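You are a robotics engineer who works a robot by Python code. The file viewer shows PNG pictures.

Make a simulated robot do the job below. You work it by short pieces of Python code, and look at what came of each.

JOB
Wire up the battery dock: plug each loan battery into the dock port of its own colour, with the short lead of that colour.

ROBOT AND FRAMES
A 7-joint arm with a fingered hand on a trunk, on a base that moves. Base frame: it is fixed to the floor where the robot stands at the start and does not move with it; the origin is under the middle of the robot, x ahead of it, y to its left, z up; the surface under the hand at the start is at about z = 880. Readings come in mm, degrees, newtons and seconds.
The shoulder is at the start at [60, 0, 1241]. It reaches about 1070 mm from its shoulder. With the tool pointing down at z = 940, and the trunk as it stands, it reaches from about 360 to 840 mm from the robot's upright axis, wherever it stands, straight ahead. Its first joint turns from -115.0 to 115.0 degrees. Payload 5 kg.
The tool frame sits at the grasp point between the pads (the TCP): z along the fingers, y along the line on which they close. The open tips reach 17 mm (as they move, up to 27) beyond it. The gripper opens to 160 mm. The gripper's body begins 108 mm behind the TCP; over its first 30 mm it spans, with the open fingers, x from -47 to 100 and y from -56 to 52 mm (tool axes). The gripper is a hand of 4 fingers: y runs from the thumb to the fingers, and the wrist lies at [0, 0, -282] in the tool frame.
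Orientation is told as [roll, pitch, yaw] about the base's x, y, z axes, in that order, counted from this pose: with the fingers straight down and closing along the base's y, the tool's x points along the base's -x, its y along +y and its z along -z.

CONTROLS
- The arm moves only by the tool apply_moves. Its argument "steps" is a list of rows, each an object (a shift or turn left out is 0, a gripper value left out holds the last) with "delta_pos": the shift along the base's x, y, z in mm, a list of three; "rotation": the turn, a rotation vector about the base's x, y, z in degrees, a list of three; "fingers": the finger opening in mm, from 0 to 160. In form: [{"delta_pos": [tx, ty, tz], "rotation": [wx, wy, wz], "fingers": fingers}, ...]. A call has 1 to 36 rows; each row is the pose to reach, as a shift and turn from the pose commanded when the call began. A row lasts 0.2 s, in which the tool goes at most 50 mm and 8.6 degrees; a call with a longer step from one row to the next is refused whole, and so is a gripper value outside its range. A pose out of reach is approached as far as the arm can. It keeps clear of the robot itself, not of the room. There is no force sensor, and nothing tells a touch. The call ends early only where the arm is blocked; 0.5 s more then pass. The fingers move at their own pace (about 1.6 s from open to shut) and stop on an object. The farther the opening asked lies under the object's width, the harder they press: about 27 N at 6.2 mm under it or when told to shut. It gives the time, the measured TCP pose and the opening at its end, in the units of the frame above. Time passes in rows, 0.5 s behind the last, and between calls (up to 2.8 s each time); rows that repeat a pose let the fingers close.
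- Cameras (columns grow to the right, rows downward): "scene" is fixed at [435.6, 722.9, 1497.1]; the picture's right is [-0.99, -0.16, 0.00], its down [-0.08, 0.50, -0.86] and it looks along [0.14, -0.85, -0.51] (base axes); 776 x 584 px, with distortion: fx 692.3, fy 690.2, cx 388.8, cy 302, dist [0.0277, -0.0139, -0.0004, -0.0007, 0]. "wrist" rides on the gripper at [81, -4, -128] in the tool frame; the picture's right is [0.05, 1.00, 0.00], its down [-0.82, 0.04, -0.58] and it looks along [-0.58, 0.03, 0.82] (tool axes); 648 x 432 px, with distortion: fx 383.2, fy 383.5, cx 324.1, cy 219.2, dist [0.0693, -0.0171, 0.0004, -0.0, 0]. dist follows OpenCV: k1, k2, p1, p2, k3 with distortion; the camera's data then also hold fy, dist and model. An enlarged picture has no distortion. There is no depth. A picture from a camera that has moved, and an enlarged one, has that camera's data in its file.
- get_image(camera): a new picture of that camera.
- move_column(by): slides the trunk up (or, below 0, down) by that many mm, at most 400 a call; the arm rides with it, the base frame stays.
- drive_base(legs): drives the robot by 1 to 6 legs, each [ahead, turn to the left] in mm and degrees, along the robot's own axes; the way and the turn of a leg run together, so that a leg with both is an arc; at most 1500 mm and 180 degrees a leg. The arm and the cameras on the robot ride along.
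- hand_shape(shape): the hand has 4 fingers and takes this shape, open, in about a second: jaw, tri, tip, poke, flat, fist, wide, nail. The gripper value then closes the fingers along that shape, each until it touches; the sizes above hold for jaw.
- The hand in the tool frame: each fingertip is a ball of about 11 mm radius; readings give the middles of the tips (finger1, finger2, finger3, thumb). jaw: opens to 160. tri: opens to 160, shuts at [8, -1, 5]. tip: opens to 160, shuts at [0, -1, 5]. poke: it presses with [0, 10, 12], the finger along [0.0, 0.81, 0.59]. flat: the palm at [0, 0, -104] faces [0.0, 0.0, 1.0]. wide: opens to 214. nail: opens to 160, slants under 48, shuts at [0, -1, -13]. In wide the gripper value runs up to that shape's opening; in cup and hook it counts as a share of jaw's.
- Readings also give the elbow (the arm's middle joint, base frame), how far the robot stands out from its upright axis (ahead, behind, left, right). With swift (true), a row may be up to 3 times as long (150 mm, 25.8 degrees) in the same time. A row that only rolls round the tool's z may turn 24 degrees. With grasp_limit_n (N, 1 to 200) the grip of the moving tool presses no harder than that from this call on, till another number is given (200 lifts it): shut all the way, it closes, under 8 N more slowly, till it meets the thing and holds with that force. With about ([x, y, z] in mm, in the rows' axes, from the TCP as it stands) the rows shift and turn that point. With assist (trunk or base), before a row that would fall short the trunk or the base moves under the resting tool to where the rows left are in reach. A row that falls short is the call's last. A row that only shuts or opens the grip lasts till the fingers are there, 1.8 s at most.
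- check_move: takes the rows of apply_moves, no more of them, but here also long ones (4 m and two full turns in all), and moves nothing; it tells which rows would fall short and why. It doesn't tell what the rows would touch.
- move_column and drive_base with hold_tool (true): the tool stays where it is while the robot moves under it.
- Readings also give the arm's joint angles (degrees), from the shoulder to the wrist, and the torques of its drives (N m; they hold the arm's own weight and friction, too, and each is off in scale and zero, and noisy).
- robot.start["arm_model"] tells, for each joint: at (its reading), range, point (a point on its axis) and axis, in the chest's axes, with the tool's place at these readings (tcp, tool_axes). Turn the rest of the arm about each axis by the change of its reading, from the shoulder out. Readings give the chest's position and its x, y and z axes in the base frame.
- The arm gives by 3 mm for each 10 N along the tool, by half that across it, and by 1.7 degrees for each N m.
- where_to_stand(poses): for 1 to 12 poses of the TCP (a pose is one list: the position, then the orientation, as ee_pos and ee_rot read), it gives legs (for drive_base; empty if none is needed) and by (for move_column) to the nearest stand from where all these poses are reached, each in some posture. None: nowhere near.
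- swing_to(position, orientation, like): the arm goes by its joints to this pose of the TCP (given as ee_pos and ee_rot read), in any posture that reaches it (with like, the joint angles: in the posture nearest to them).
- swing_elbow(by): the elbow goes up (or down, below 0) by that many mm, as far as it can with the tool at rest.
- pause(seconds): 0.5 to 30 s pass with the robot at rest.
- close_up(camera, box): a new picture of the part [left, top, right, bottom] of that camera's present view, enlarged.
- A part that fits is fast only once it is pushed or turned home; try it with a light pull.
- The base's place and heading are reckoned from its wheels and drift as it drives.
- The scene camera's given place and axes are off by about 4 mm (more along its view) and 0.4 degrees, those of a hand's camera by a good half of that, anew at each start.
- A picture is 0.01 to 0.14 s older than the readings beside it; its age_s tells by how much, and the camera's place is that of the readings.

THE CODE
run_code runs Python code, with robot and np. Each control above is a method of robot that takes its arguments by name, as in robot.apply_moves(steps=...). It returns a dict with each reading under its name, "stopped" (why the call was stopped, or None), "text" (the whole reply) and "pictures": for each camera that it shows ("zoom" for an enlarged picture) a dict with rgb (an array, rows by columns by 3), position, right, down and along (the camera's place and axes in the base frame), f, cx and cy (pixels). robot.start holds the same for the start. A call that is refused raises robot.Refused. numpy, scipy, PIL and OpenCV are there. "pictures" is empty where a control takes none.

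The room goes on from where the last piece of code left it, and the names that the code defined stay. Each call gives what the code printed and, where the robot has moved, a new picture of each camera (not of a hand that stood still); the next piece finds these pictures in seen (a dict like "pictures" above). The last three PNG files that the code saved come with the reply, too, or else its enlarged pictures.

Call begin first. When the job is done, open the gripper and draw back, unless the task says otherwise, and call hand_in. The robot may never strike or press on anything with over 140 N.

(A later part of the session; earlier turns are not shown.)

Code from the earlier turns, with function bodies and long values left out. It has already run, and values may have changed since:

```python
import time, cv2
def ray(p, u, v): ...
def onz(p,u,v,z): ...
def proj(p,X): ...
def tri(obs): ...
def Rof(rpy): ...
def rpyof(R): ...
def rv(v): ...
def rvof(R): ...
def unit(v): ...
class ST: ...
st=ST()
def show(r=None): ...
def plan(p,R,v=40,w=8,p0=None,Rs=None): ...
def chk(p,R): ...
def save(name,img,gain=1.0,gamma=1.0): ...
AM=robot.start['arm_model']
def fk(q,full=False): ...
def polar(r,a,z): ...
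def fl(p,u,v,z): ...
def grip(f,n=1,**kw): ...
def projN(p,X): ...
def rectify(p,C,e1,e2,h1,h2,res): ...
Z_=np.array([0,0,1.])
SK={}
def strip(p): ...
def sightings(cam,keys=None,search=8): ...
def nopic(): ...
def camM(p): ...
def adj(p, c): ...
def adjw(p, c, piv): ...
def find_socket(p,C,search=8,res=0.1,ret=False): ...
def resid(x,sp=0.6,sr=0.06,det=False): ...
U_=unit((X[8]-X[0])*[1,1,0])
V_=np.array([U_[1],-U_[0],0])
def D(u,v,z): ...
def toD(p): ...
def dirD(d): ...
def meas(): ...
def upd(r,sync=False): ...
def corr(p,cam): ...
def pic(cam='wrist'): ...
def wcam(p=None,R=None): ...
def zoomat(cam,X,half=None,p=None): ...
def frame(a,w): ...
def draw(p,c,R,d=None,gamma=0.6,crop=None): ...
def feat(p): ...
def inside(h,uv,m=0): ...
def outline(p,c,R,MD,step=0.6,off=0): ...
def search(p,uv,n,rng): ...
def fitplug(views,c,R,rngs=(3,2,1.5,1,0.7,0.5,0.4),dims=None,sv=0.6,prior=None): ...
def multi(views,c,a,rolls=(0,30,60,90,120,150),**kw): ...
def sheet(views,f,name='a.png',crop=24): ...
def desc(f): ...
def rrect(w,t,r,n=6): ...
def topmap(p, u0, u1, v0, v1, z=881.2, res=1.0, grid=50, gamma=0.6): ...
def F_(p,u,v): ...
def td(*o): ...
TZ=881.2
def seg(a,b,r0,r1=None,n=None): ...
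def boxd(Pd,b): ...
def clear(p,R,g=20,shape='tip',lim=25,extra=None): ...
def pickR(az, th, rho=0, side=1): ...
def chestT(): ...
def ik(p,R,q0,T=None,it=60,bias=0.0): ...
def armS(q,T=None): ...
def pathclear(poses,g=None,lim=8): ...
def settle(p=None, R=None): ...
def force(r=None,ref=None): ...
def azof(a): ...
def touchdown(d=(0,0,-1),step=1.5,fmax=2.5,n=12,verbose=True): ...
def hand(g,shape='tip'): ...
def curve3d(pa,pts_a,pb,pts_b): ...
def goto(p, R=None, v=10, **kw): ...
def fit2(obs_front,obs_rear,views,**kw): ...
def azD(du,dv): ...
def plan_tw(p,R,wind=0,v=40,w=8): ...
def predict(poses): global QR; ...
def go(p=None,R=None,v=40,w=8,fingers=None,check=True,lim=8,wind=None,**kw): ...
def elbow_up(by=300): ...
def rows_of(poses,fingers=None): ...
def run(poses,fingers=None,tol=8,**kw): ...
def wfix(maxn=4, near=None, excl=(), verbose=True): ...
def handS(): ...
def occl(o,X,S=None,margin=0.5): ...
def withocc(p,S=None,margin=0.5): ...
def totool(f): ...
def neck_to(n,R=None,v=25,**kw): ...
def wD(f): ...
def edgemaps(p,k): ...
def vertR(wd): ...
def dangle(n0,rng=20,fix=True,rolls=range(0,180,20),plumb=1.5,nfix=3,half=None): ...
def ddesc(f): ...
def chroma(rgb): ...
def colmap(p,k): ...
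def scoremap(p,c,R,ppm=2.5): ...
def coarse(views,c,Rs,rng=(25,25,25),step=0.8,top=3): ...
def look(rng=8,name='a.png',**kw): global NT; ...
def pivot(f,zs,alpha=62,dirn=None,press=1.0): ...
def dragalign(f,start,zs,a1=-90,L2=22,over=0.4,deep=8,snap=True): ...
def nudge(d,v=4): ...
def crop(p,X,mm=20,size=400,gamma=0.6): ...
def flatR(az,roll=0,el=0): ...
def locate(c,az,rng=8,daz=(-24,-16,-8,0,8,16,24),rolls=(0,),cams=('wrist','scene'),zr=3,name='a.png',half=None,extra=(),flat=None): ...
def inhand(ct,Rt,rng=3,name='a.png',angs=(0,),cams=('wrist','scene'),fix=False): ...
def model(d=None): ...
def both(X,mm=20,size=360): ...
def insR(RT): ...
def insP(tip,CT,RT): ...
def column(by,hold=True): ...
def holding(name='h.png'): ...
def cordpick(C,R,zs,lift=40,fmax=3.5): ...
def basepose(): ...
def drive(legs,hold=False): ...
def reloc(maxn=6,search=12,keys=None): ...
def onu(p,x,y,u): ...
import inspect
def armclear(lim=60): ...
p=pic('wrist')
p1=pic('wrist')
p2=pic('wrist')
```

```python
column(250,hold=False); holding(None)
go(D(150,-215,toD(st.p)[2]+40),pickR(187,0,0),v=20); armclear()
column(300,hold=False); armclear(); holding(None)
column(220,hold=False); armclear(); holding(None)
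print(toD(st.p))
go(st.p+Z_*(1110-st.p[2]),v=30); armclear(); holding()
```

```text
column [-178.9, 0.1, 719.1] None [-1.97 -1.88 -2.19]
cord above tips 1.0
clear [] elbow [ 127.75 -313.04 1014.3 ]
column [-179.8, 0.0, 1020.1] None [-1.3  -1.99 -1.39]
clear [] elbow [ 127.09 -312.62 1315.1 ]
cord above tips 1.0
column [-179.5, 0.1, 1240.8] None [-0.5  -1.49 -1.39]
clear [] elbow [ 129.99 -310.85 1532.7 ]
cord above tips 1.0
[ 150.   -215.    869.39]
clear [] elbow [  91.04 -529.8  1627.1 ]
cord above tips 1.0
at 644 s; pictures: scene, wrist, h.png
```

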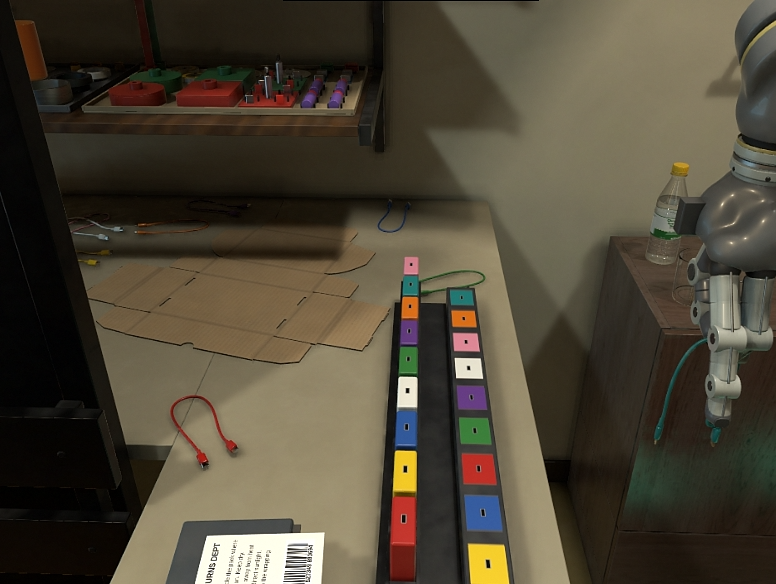

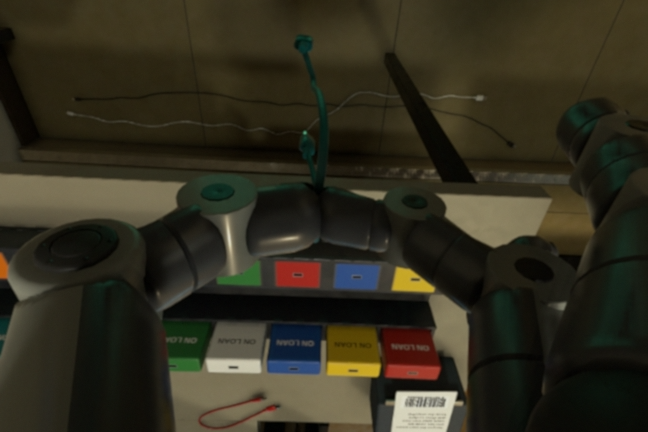

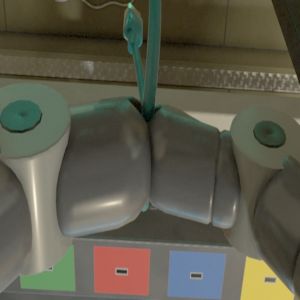

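```python
print([j['range'] for j in AM['joints']] if 'joints' in AM else AM)
print(basepose())
```

```text
{'at': [-2.33, -4.17, -20.34, 120.48, -22.56, 74.75, -128.12], 'range': [[-112.0, 112.0], [-18.0, 155.0], [-147.0, 147.0], [2.0, 147.0], [-164.0, 164.0], [-164.0, 164.0], [-172.0, 172.0]], 'point': [[60.0, 0.0, -99.9], [60.0, 0.0, 0.1], [51.5, -0.4, 115.8], [69.3, -13.4, 388.6], [193.4, -53.1, 367.7], [421.7, -123.9, 248.2], [421.7, -124.0, 178.2]], 'axis': [[0.0, 0.0, -1.0], [-0.0406, 0.9992, 0.0], [-0.0727, -0.003, 0.9973], [0.3083, 0.9509, 0.0253], [0.8543, -0.2651, -0.447], [0.5349, 0.6808, -0.5004], [0.0002, -0.0005, -1.0]], 'slides': [False, False, False, False, False, False, False], 'tcp': [421.8, -124.1, -33.5], 'tool_axes': [[-1.0, 0.0004, -0.0002], [0.0004, 1.0, -0.0005], [0.0002, -0.0005, -1.0]]}
(array([  93.27, -623.39]), np.float64(-7.173515613706999))
at 644 s; pictures: none, as the robot has not moved
```

```python
nopic()
cR0=chestT()[1]
def insRn(tilt=21,skew=8,side=1):
    # hand from the robot side, camera below (side=1); skew swings the finger side toward the robot
    z=V_*np.cos(np.radians(tilt))-Z_*np.sin(np.radians(tilt)); x=side*(-Z_*np.cos(np.radians(tilt))-V_*np.sin(np.radians(tilt))); y=np.cross(z,x)
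    return rv([0,0,skew*side])@np.array([x,y,z]).T
seeds=[[-2,10,0,110,0,40,-100],[0,30,0,130,0,-30,-100],[20,30,0,130,60,-30,-100],[-20,30,0,130,-60,-30,-100],[0,60,0,140,0,-40,-100]]
for bv in (-443,-520,-600):
  for cz in (1241,1380):
    T=(D(60,bv,cz),cR0); out=[]
    for nm,p,R in [('Bt',SK['Bteal']+[0,0,18],insRn()),('Bg',SK['Bgreen']+[0,0,18],insRn()),('Br',SK['Bred']+[0,0,18],insRn()),('Pt',SK['Pteal']+[0,0,18],insRn(21,12)),('Pg',SK['Pgreen']+[0,0,18],insRn(21,12)),('pick',D(60,220,884),pickR(97,30,5))]:
        best=None
        for s in seeds:
            q,e=ik(p,R,s,T,it=80)
            if e<5e-3:
                c=clear(p,R,10,'nail',60,armS(q,T)); c=[x for x in c if x[1] in('upper','fore')]
                best=(nm,q.round(),c[:1]); break
        out.append(best or (nm,'no'))
    print(bv,cz); [print('   ',o) for o in out]
print(insRn()[:,1]@V_)
```

```text
-443 1241
    ('Bt', array([ 111.,   85.,   64.,  133.,  -16.,  -10., -171.]), [])
    ('Bg', 'no')
    ('Br', array([-40.,  44.,   7., 146.,  59., -95., -61.]), [])
    ('Pt', array([ 60.,  55.,  -4., 123., -57., -86., -63.]), [])
    ('Pg', 'no')
    ('pick', array([  6.,  55.,   0.,  90.,  30.,  54., -63.]), [])
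-443 1380
    ('Bt', array([ 111.,  103.,   53.,  121.,  -42.,   -7., -165.]), [])
    ('Bg', array([  55.,   80.,   25.,  137.,  -17.,  -85., -111.]), [])
    ('Br', array([ -29.,   71.,   14.,  132.,   60., -116.,  -56.]), [])
    ('Pt', array([ 57.,  76.,  -7., 109., -50., -91., -67.]), [])
    ('Pg', array([  49.,   94.,   14.,  136.,  -18., -102., -110.]), [])
    ('pick', array([  8.,  73.,   4.,  80.,  33.,  46., -66.]), [])
-520 1241
    ('Bt', array([  98.,   86.,   66.,  125.,   -9.,  -14., -169.]), [])
    ('Bg', array([  60.,   61.,   46.,  142.,   -4.,  -66., -117.]), [])
    ('Br', array([-36.,  44.,   2., 137.,  47., -83., -68.]), [])
    ('Pt', array([ 56.,  56.,   2., 118., -54., -78., -62.]), [])
    ('Pg', 'no')
    ('pick', array([  3.,  64.,  -2.,  71.,  24.,  64., -57.]), [])
-520 1380
    ('Bt', array([  96.,  101.,   56.,  114.,  -43.,  -14., -152.]), [])
    ('Bg', array([  48.,   78.,   29.,  129.,  -12.,  -78., -108.]), [])
    ('Br', array([ -26.,   68.,   11.,  124.,   49., -100.,  -65.]), [])
    ('Pt', array([ 52.,  76.,  -2., 104., -48., -84., -65.]), [])
    ('Pg', array([  41.,   89.,   20.,  131.,  -11.,  -96., -104.]), [])
    ('pick', array([  4.,  81.,  -0.,  59.,  26.,  58., -58.]), [])
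-600 1241
    ('Bt', array([  86.,   86.,   67.,  115.,   -5.,  -15., -168.]), [])
    ('Bg', array([  51.,   60.,   46.,  130.,   -2.,  -59., -114.]), [])
    ('Br', array([-34.,  46.,  -2., 125.,  39., -71., -72.]), [])
    ('Pt', array([ 101.,   96.,   66.,  111.,  -28.,    6., -172.]), [(48.5, 'fore', 'cabstuff')])
    ('Pg', array([  44.,   68.,   36.,  139.,   -2.,  -79., -110.]), [])
    ('pick', array([  2.,  78.,  -5.,  41.,  16.,  79., -51.]), [])
-600 1380
    ('Bt', array([  83.,  100.,   58.,  104.,  -40.,  -16., -145.]), [])
    ('Bg', array([  42.,   77.,   32.,  118.,  -10.,  -69., -107.]), [])
    ('Br', array([-25.,  68.,   8., 114.,  40., -86., -72.]), [])
    ('Pt', array([ 105.,  121.,   67.,   97.,  -61.,   18., -168.]), [])
    ('Pg', array([  36.,   86.,   25.,  123.,   -9.,  -86., -103.]), [])
    ('pick', 'no')
-0.1391731009600655
at 644 s; pictures: n.png
```

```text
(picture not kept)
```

```python
column(100,hold=False)
drive([[70,0]])
go(D(120,-20,1190),v=30); reloc()
go(D(130,205,1120),v=30)
go(D(130,205,1045),v=15)
holding(None)
```

```text
column [-179.5, 0.9, 1340.2] None [-2.7   0.71 -2.8 ]
drive None base (u,v),heading (array([  83.14, -554.72]), np.float64(-6.973515613706999)) tool [ 143.62 -147.27 1207.2 ] err [-2.7   0.71 -2.8 ]
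reloc ['Ppink', 'Ppurple', 'Pred', 'Pblue', 'Borange', 'Bred'] [-1.52 -0.06 -1.22  0.03 -0.02 -0.01] res 0.6 ok True
cord above tips 1.0
at 657 s; pictures: scene, wrist, 987_zoom.png, 988_zoom.png, 993_zoom.png
```

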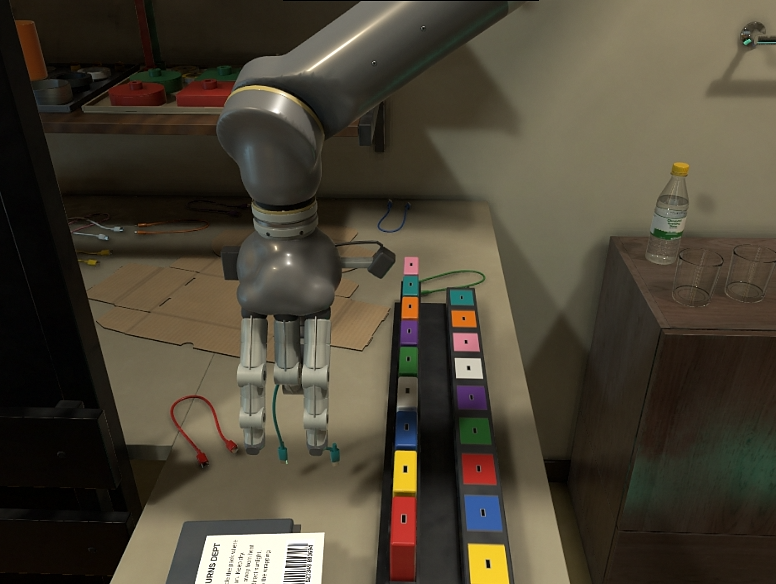

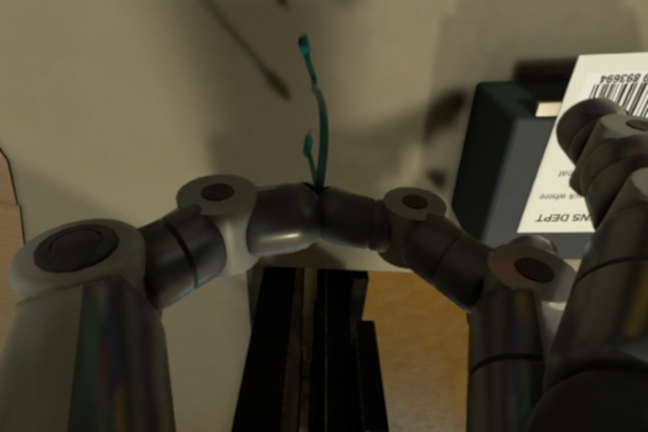

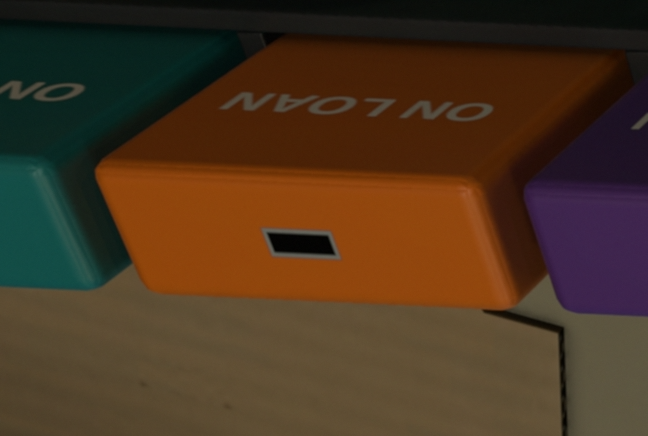

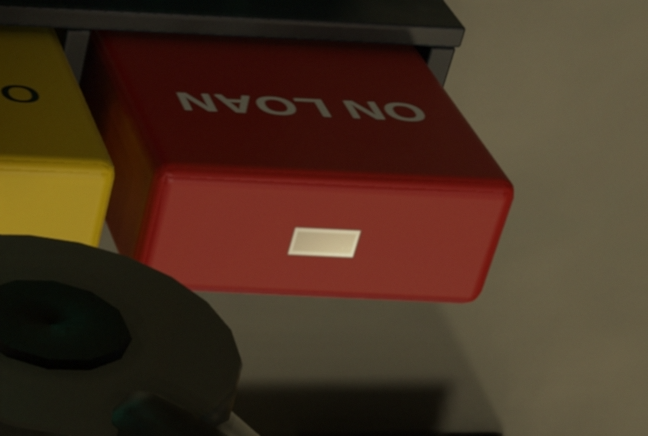

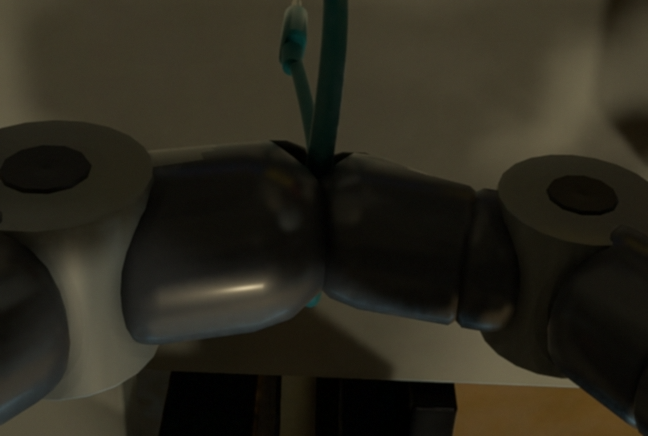

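```python
def laypath(p0,d,L=150,zend=TZ+6,n=14,extra=25):
    # apex follows a quarter circle down while drawing along d
    d=unit(d); P=[]; h=p0[2]-zend
    for t in np.linspace(0,1,n+1)[1:]:
        a=t*np.pi/2; P.append((p0+d*(L*np.sin(a)**1.3+extra*t)-Z_*h*(0.5*(1-np.cos(a))+0.5*t),st.R))
    return P
go(st.p-Z_*8,v=10)
run(laypath(st.p,-U_))
grip(30,2); go(st.p+Z_*90,v=20,check=False)
save('a.png',topmap(pic('scene'),-100,200,110,400,res=0.6))
```

```text
at 665 s; pictures: scene, wrist, a.png
```

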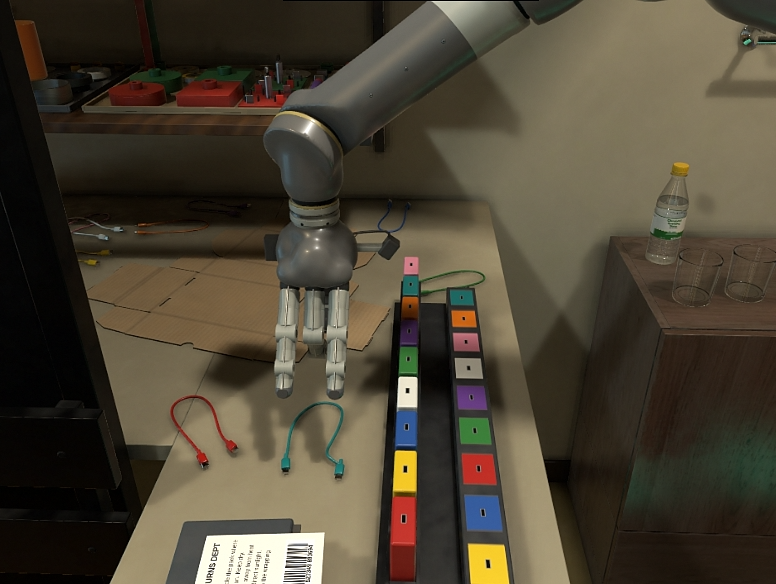

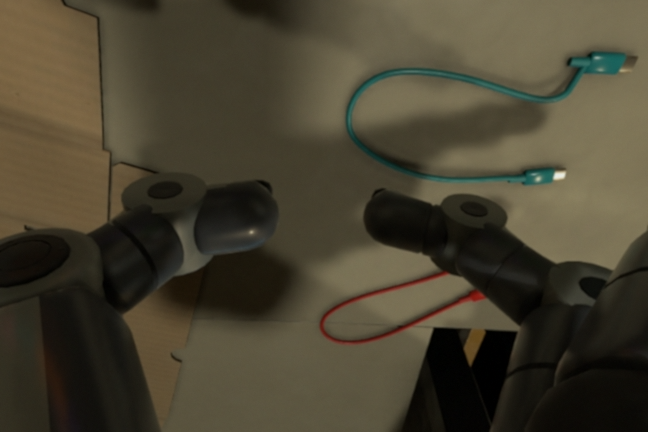

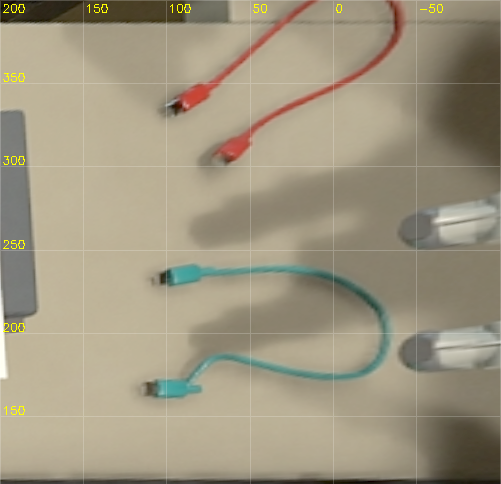

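```python
go(D(92,235,TZ+60),pickR(97,28,8),v=25,fingers=22)
f=locate(D(99,234,TZ+3),100,rng=8,flat=TZ,rolls=(0,))
```

```text
c [669.89 116.05 883.92] D [102.28 232.47 883.92] az 106.1 el 0.6 roll 1.0 score 0.67 offs [ 0.04 -0.32 -0.12]
at 668 s; pictures: scene, wrist, a.png
```

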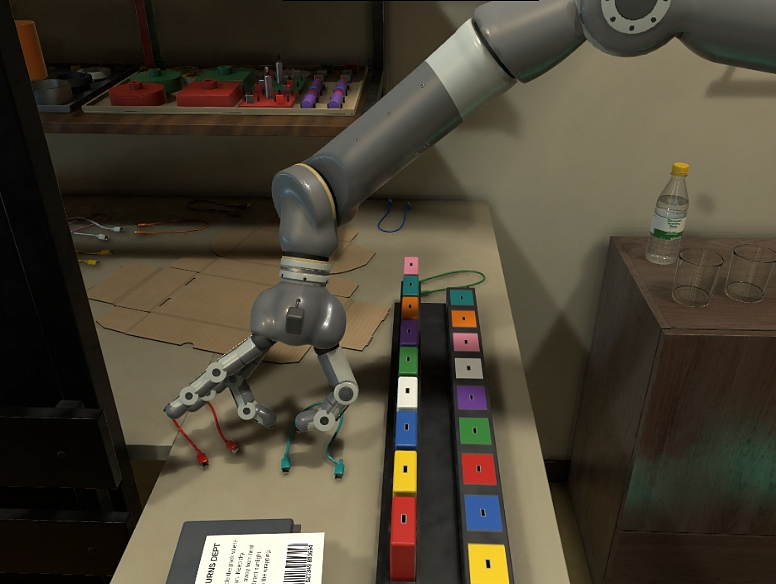

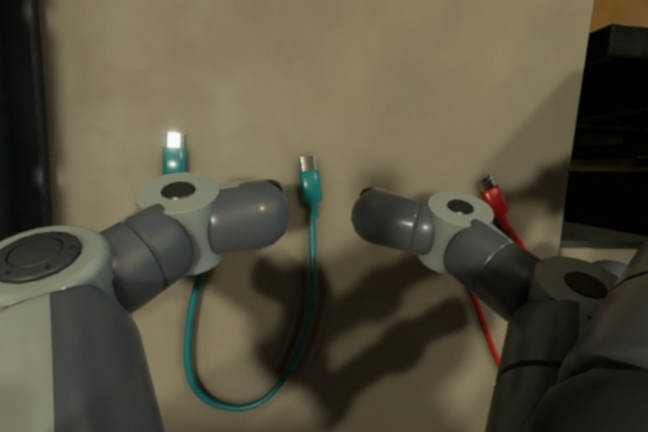

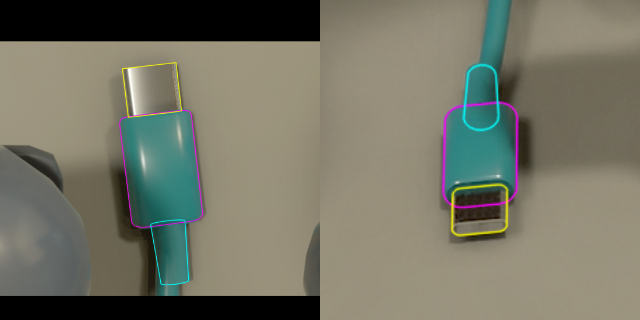

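```python
def azp(f): a=f['R'][:,2]; return np.degrees(np.arctan2(a[1],a[0]))
def nailpick(f,th=28,rho=8,s=8.5,side=1,F=8,zs=TZ,lift=40,op=20,cmd=0,fmax=4):
    az=azp(f); a=flatR(az)[:,2]; R=pickR(az,th,rho,side)
    C=f['c']+f['offs'][0]-a*(16.5-s); C[2]=zs; p=C-R@[0,-1.3,-1.5]+Z_*(op/2*abs(np.sin(np.radians(rho))))
    if abs(st.last['finger_gap']-op)>2: grip(op,1)
    goto(p+[0,0,14],R,v=15,check=False); goto(p+[0,0,3],R,v=5,check=False); ok=touchdown(step=1.2,fmax=fmax,n=8,verbose=False); print('touch',ok,meas()[0]-p)
    st.z1=[zoomat('wrist',C,60),zoomat('scene',C)]
    r=grip(cmd,2,grasp_limit_n=F); print(r['finger_gap'],r['fingertips'])
    st.z2=[zoomat('wrist',C,60),zoomat('scene',C)]
    pm,Rm=meas(); ct=Rm.T@(f['c']+f['offs'][0]-pm); Rt=Rm.T@f['R']
    run(plan(st.p+[0,0,lift],st.R,v=6)); print(st.last['finger_gap'])
    return ct,Rt
def strip(zs,h=300,gamma=.7): return np.hstack([cv2.resize(z['rgb'],(int(z['rgb'].shape[1]*h/z['rgb'].shape[0]),h),interpolation=cv2.INTER_AREA) for z in zs])
ct,Rt=nailpick(f)
save('b.png',np.vstack([strip(st.z1),strip(st.z2)]),gamma=.7)
print(ct,Rt[:,2])
ct,Rt=inhand(ct,Rt,rng=4,angs=(-8,0,8,16))
```

```text
touch True [-1.64  0.7   2.44]
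1.6 [[30.6, 110.4, -2.5], [-0.3, 10.0, -10.0], [-30.0, 111.8, -5.1], [-0.3, -17.2, -13.6]]
0.5
[ 5.74 -0.12  3.01] [ 0.89 -0.    0.46]
in hand c [ 7.42 -2.93  4.95] a [ 0.98 -0.01  0.19] from z 78.8 skew -0.6 w [-0.    1.    0.07] score 0.67 offs [ 0.3   1.62 -0.47]
at 676 s; pictures: scene, wrist, b.png, a.png
```

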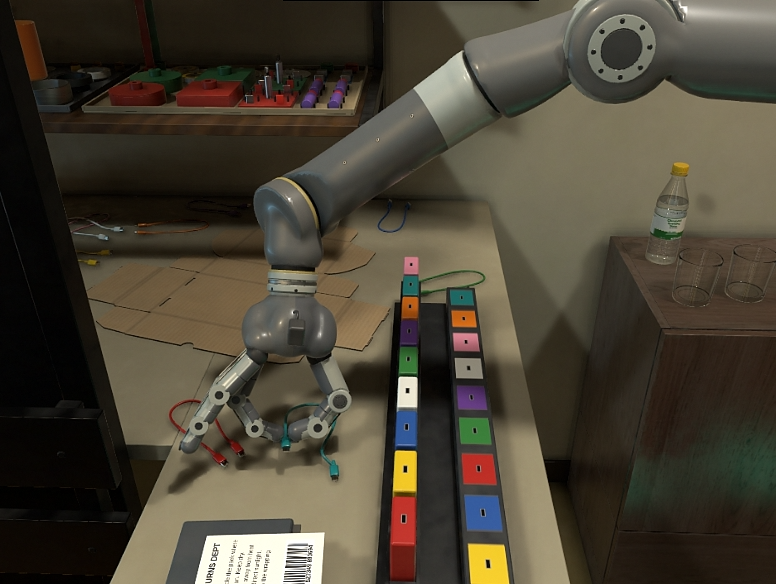

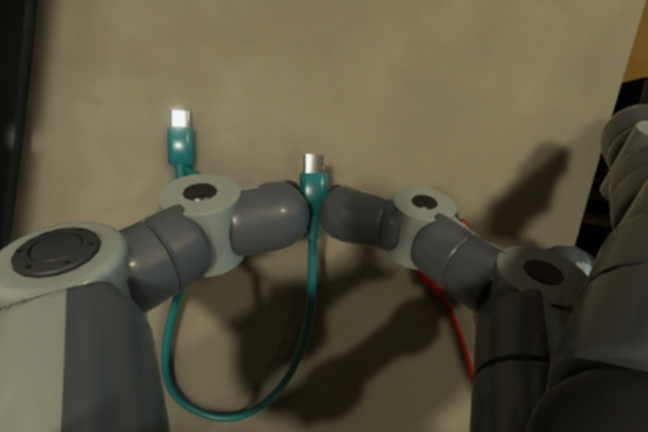

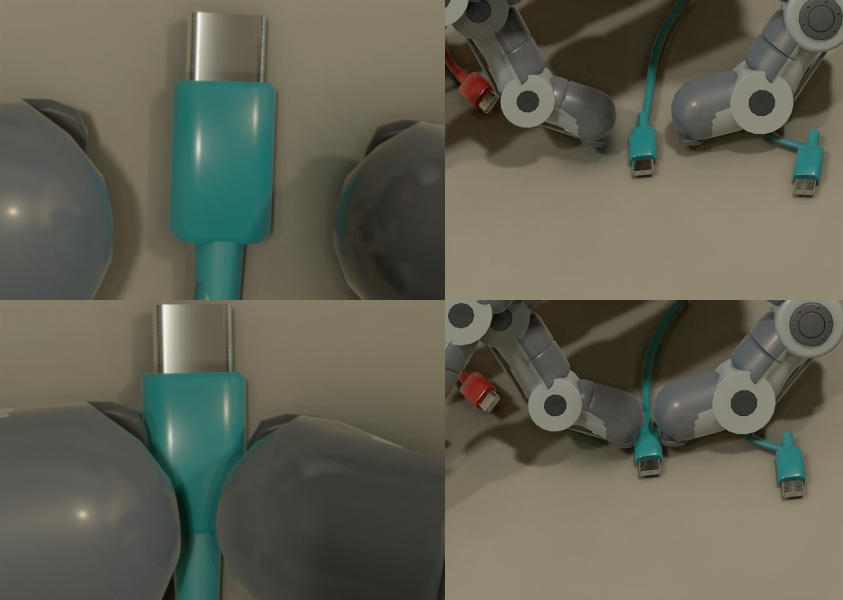

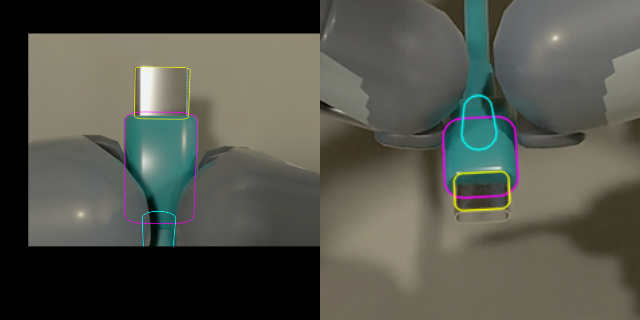

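```python
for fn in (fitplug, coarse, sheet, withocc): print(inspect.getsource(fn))
ct0=np.array([5.7,-2.5,3.0]); Rt0=frame(unit([.89,0,.46]),[0,1,0])
ct,Rt=inhand(ct0,Rt0,rng=3,angs=(-16,-8,0))
z=zoomat('scene',meas()[0]); save('b.png',z['rgb'],gamma=.7)
```

```text
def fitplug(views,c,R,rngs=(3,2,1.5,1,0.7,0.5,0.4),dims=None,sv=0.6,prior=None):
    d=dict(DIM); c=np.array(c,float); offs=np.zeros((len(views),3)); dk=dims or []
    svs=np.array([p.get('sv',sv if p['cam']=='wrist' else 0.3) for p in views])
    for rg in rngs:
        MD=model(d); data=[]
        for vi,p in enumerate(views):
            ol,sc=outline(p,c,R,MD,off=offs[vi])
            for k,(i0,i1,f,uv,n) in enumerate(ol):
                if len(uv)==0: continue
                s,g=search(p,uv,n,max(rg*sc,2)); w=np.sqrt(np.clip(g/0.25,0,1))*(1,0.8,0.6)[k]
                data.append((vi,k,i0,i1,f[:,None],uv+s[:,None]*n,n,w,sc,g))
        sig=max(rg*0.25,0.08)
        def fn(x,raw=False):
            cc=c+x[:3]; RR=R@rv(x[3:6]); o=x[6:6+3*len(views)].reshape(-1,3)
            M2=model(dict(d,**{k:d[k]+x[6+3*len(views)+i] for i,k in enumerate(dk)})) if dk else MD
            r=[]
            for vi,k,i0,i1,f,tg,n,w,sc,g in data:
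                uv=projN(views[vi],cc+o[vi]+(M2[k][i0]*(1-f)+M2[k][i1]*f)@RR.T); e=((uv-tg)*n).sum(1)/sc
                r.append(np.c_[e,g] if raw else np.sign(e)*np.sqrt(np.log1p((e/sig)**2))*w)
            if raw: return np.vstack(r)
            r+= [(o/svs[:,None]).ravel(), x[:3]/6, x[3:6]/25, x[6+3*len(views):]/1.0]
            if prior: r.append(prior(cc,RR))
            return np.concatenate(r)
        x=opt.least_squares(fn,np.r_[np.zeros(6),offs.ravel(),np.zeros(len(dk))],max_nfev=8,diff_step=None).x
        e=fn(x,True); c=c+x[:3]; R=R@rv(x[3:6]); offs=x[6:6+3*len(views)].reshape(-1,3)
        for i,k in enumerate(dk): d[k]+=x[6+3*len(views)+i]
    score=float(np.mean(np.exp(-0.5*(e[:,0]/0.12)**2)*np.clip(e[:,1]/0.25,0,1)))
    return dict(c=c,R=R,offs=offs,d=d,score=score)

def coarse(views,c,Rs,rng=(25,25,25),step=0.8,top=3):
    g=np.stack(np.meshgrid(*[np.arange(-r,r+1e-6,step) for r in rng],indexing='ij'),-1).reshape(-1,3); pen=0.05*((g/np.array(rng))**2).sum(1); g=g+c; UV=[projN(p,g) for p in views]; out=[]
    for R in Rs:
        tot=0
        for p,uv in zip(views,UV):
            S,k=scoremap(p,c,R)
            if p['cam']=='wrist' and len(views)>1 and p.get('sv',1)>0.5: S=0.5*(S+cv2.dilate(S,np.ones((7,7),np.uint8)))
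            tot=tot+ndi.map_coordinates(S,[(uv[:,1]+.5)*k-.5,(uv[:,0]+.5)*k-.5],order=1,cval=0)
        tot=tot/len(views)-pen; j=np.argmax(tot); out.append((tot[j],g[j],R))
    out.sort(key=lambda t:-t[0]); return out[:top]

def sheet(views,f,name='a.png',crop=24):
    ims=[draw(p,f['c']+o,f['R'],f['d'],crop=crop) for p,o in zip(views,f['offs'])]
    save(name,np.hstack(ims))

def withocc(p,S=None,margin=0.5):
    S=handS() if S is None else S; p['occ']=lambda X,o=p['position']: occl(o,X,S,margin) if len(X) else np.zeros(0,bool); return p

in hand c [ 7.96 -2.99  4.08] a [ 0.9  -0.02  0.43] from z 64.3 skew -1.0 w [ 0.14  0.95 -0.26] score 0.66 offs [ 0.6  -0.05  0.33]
at 676 s; pictures: a.png, b.png
```

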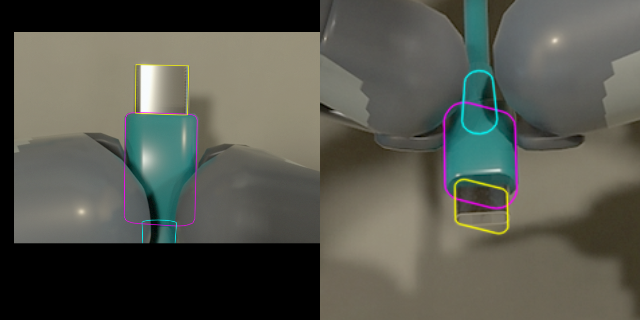

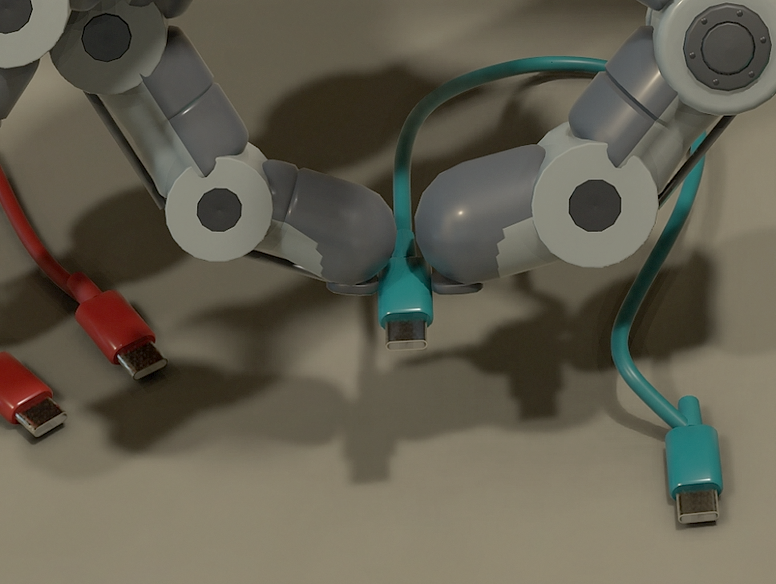

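```python
pm,Rm=meas(); a_w=Rm@unit([.9,-.01,.43]); Rt=Rm.T@frame(a_w,unit(np.cross(a_w,Z_))); ct=np.array([7.8,-3.0,4.0])
print(Rt)
p,R=insP(SK['Bteal']+[0,0,30],ct,Rt); print(toD(p),R[:,2]@V_,R[:,2]@U_,R[:,1]@V_,R[:,1]@Z_)
print(clear(p-Z_*37,R,2,'nail',15))
go(D(60,220,1040),v=15)
go(D(-100,170,1060),R=rv(rvof(R@st.R.T)*0.6)@st.R,v=15,w=5)
go(p+Z_*15,R,v=15,w=5)
goto(p,R,v=8)
show()
save('b.png',strip([zoomat('wrist',SK['Bteal']+[0,0,35],70),zoomat('scene',SK['Bteal']+[0,0,25])],400),gamma=.7)
```

```text
[[-0.05 -0.43  0.9 ]
 [ 0.99 -0.13 -0.01]
 [ 0.13  0.89  0.43]]
[-195.15   83.36 1027.19] 0.8935419512402084 0.12551348790149472 -0.1343502647589988 0.010025094142341746
[(2.9, 'thumb', 'bats'), (4.3, 'finger', 'bats'), (7.7, 'outer', 'bats')]
t 687.3 pos [558.2, -195.2, 1027.6] rot [1.7, -64.2, 12.8] gap 0.0 stop None
  q [85.9, 82.1, 56.3, 114.7, -32.5, -16.8, -138.4] elbow [9.8, -383.6, 1372.6] base [-112.2, 0.4, 0.1] chest [-111.3, 0.0, 1341.4] out [685.0, 302.0, 345.0, 459.0]
at 688 s; pictures: scene, wrist, b.png
```

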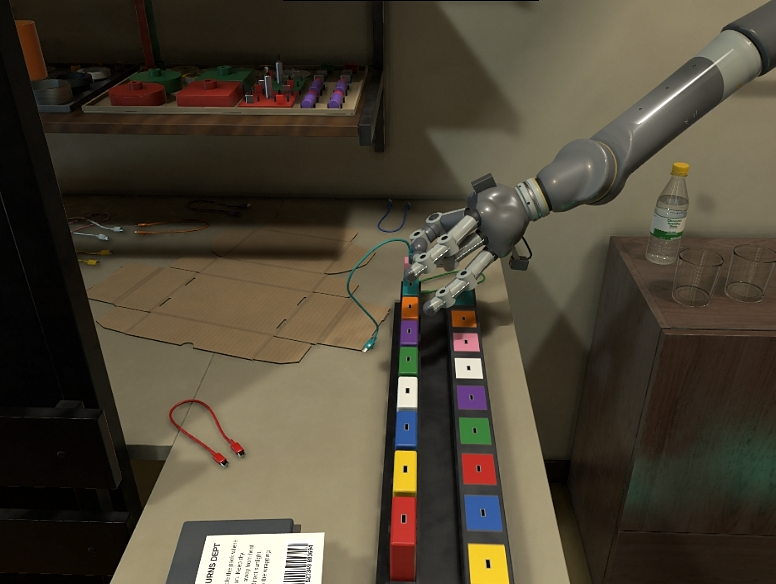

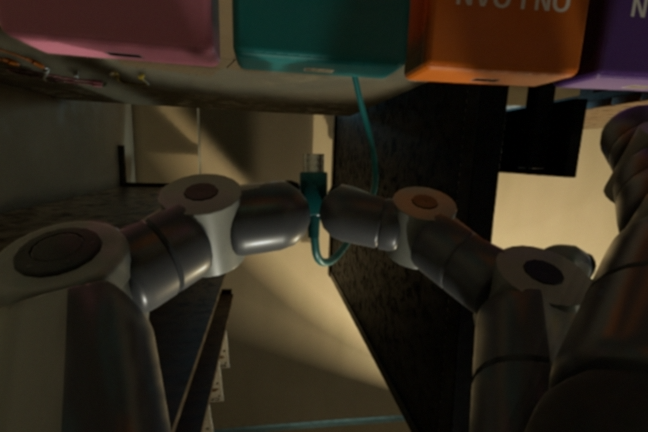

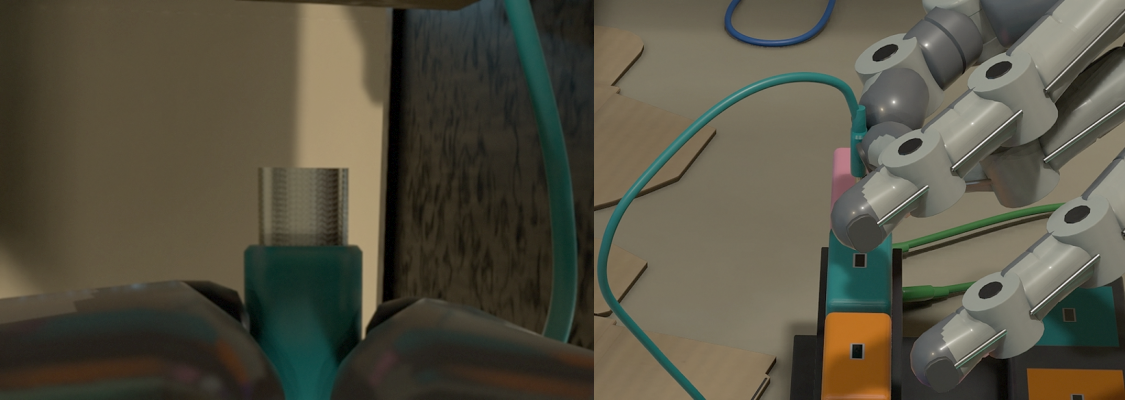

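```python
pI,RI=st.p.copy(),st.R.copy()
z0=zoomat('scene',SK['Bteal']+[0,0,38],24)
go(st.p,rv([0,0,14])@st.R,w=4)
z1=zoomat('scene',SK['Bteal']+[0,0,38],24)
save('b.png',strip([z0,z1],420),gamma=.7)
ct1,Rt1=inhand(ct,Rt,rng=2,angs=(-6,0,6))
```

```text
in hand c [ 8.96 -4.02  4.72] a [ 0.9  -0.03  0.43] from z 64.7 skew -1.9 w [-0.03  0.99  0.13] score 0.63 offs [ 0.48  0.33 -0.11]
at 690 s; pictures: scene, wrist, b.png, a.png
```

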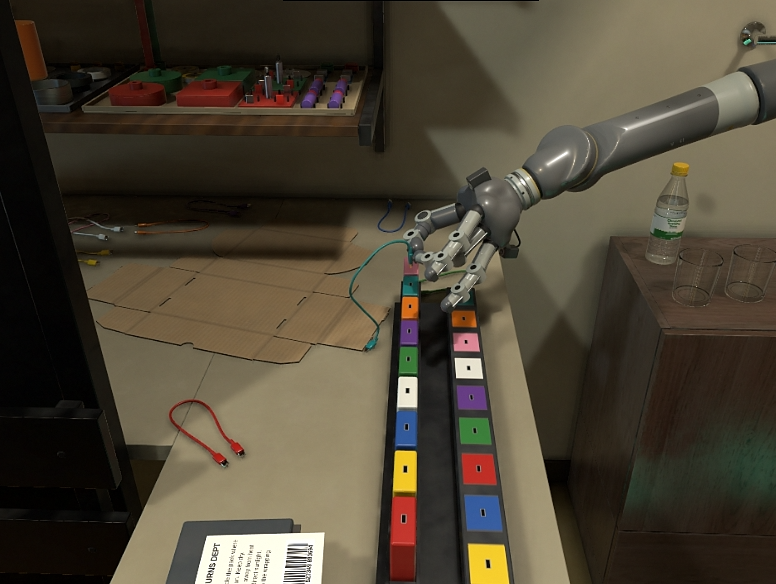

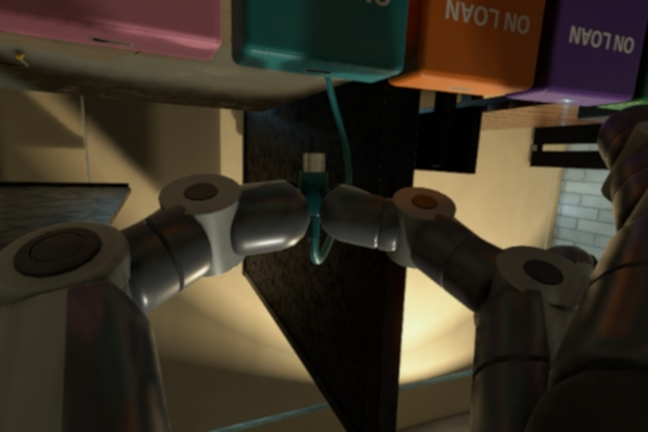

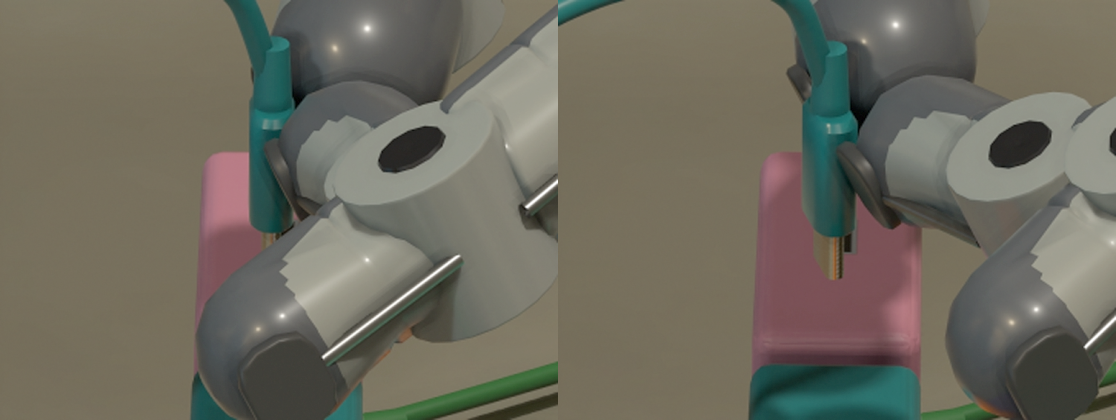

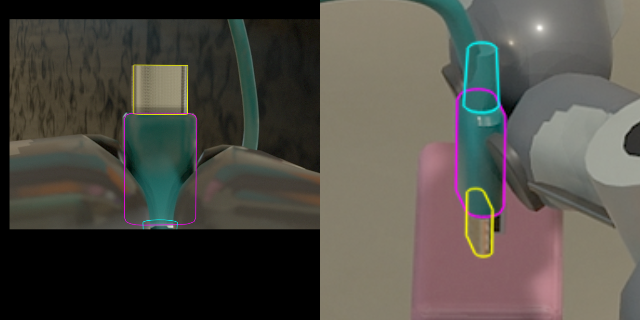

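```python
ct,Rt=ct1,Rt1
p,R=insP(SK['Bteal']+[0,0,14],ct,Rt); goto(p,R,v=6,w=4,check=False)
def mark(z,Xs,col=(255,255,0),r=3):
    im=z['rgb'].copy() if isinstance(z,dict) else z
    for X in Xs:
        uv=projN(z,np.array(X)[None])[0]; cv2.circle(im,(int(round(uv[0])),int(round(uv[1]))),r,col,1)
    return im
def overlay(z,c,R,S):
    im=z['rgb'].copy(); im=(255*(im/255.)**.65).astype(np.uint8)
    def poly(P,col): cv2.polylines(im,[np.round(projN(z,np.array(P))*16).astype(np.int32)],True,col,1,cv2.LINE_AA,4)
    poly([S+a*4.8*U_+b*1.9*V_ for a,b in((1,1),(1,-1),(-1,-1),(-1,1))],(255,0,255))
    poly([c+R@[a*4.15,b*1.3,7.2] for a,b in((1,1),(1,-1),(-1,-1),(-1,1))],(255,255,0))
    poly([c+R@[a*5.45,b*3,0] for a,b in((1,1),(1,-1),(-1,-1),(-1,1))],(0,255,0))
    poly([c+R@[a*5.45,b*3,-16.5] for a,b in((1,1),(1,-1),(-1,-1),(-1,1))],(0,255,0))
    return dict(rgb=im)
def view2(S,ct,Rt,name='b.png',h=400):
    pm,Rm=meas(); c=pm+Rm@ct; R=Rm@Rt; M=(S+c)/2
    zs=[zoomat('wrist',M+[0,0,4],62),zoomat('scene',M+[0,0,4],24)]
    save(name,strip([overlay(z,c,R,S) for z in zs],h)); tip=c+7.2*R[:,2]; print('tip-S (u,v,z)',toD(tip)-toD(S)); return zs
zs=view2(SK['Bteal'],ct,Rt)
```

```text
tip-S (u,v,z) [ 0.12 -0.94 12.95]
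at 692 s; pictures: scene, wrist, b.png
```

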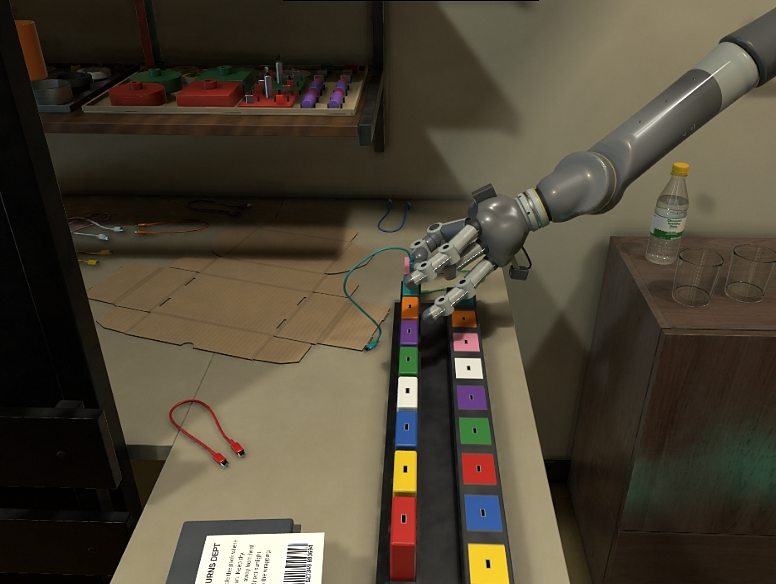

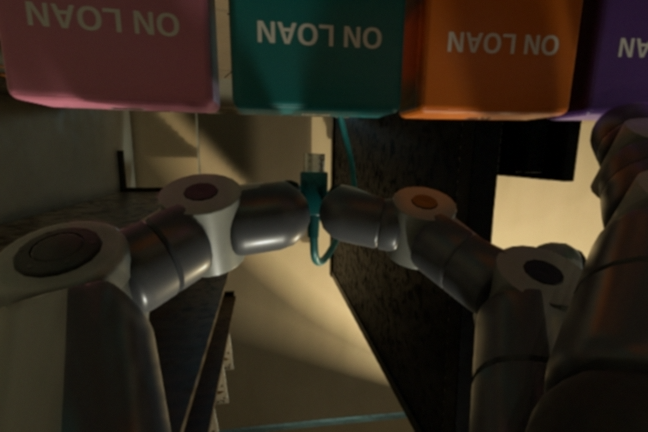

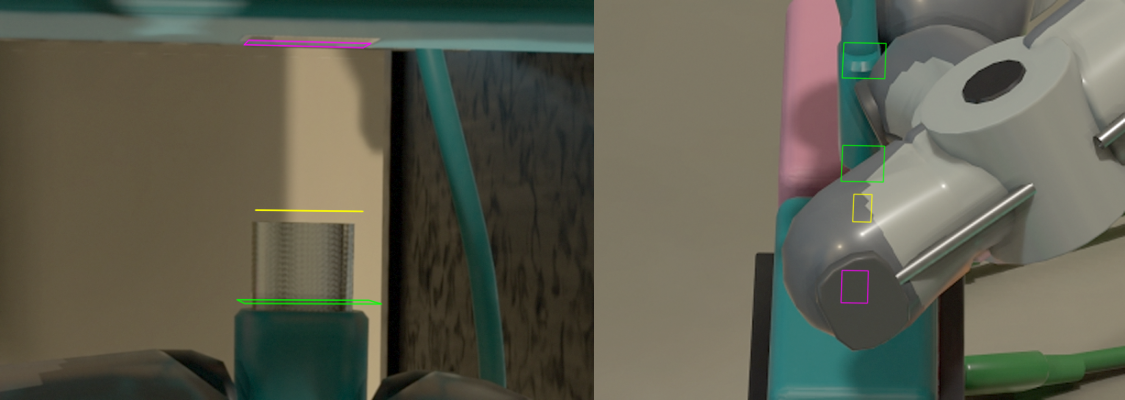

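```python
ct,Rt=inhand(ct,Rt,rng=1.5,angs=(0,),name=None)
p,R=insP(SK['Bteal']+[0,0,3],ct,Rt); run(plan(st.p+(p-meas()[0]),st.R,v=4))
zs=view2(SK['Bteal'],ct,Rt)
```

```text
in hand c [ 7.09 -4.42  6.35] a [ 0.92 -0.    0.39] from z 67.2 skew -0.2 w [-0.07  0.98  0.17] score 0.77 offs [ 2.28  0.57 -0.55]
tip-S (u,v,z) [-2.62 -0.11  2.04]
at 693 s; pictures: scene, wrist, b.png
```

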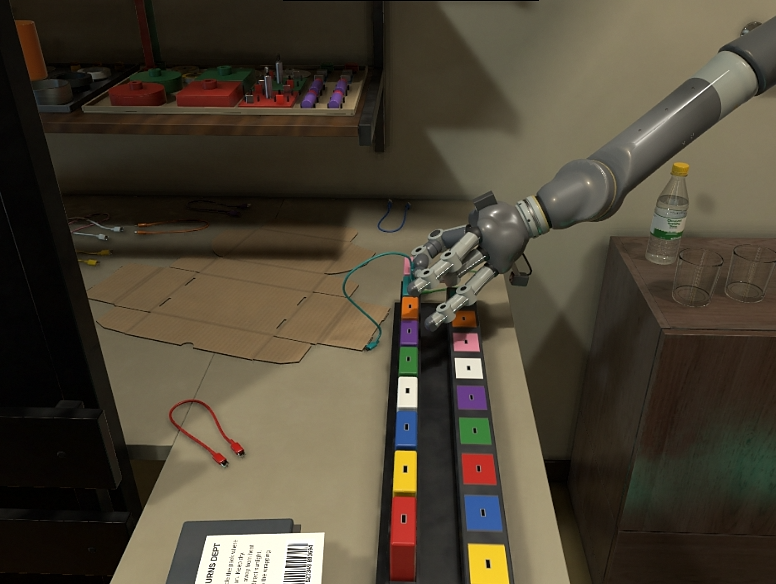

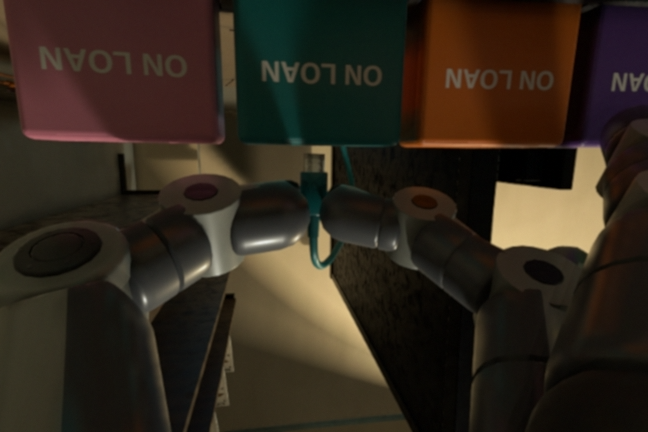

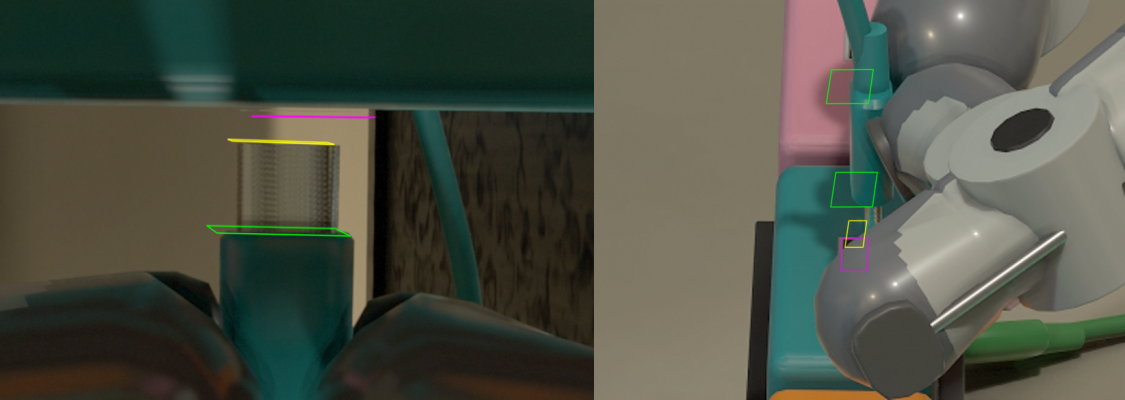

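```python
ct,Rt=ct1+[-0.9,-0.3,0.3],Rt1
run([(st.p+3.0*V_+2.0*U_,st.R)]*2)
zs=view2(SK['Bteal'],ct,Rt)
z=zoomat('wrist',SK['Bteal']+[0,0,-5],125)
im=overlay(z,meas()[0]+meas()[1]@ct,meas()[1]@Rt,SK['Bteal'])['rgb']
for uu in (-30,30,-36,36):
    cv2.polylines(im,[np.round(projN(z,np.array([D(-198+uu,72.5,981),D(-198+uu,72.5,950)]))*16).astype(np.int32)],False,(255,255,0),1,cv2.LINE_AA,4)
save('c.png',im)
```

```text
tip-S (u,v,z) [1.23 1.35 1.72]
at 693 s; pictures: scene, wrist, b.png, c.png
```

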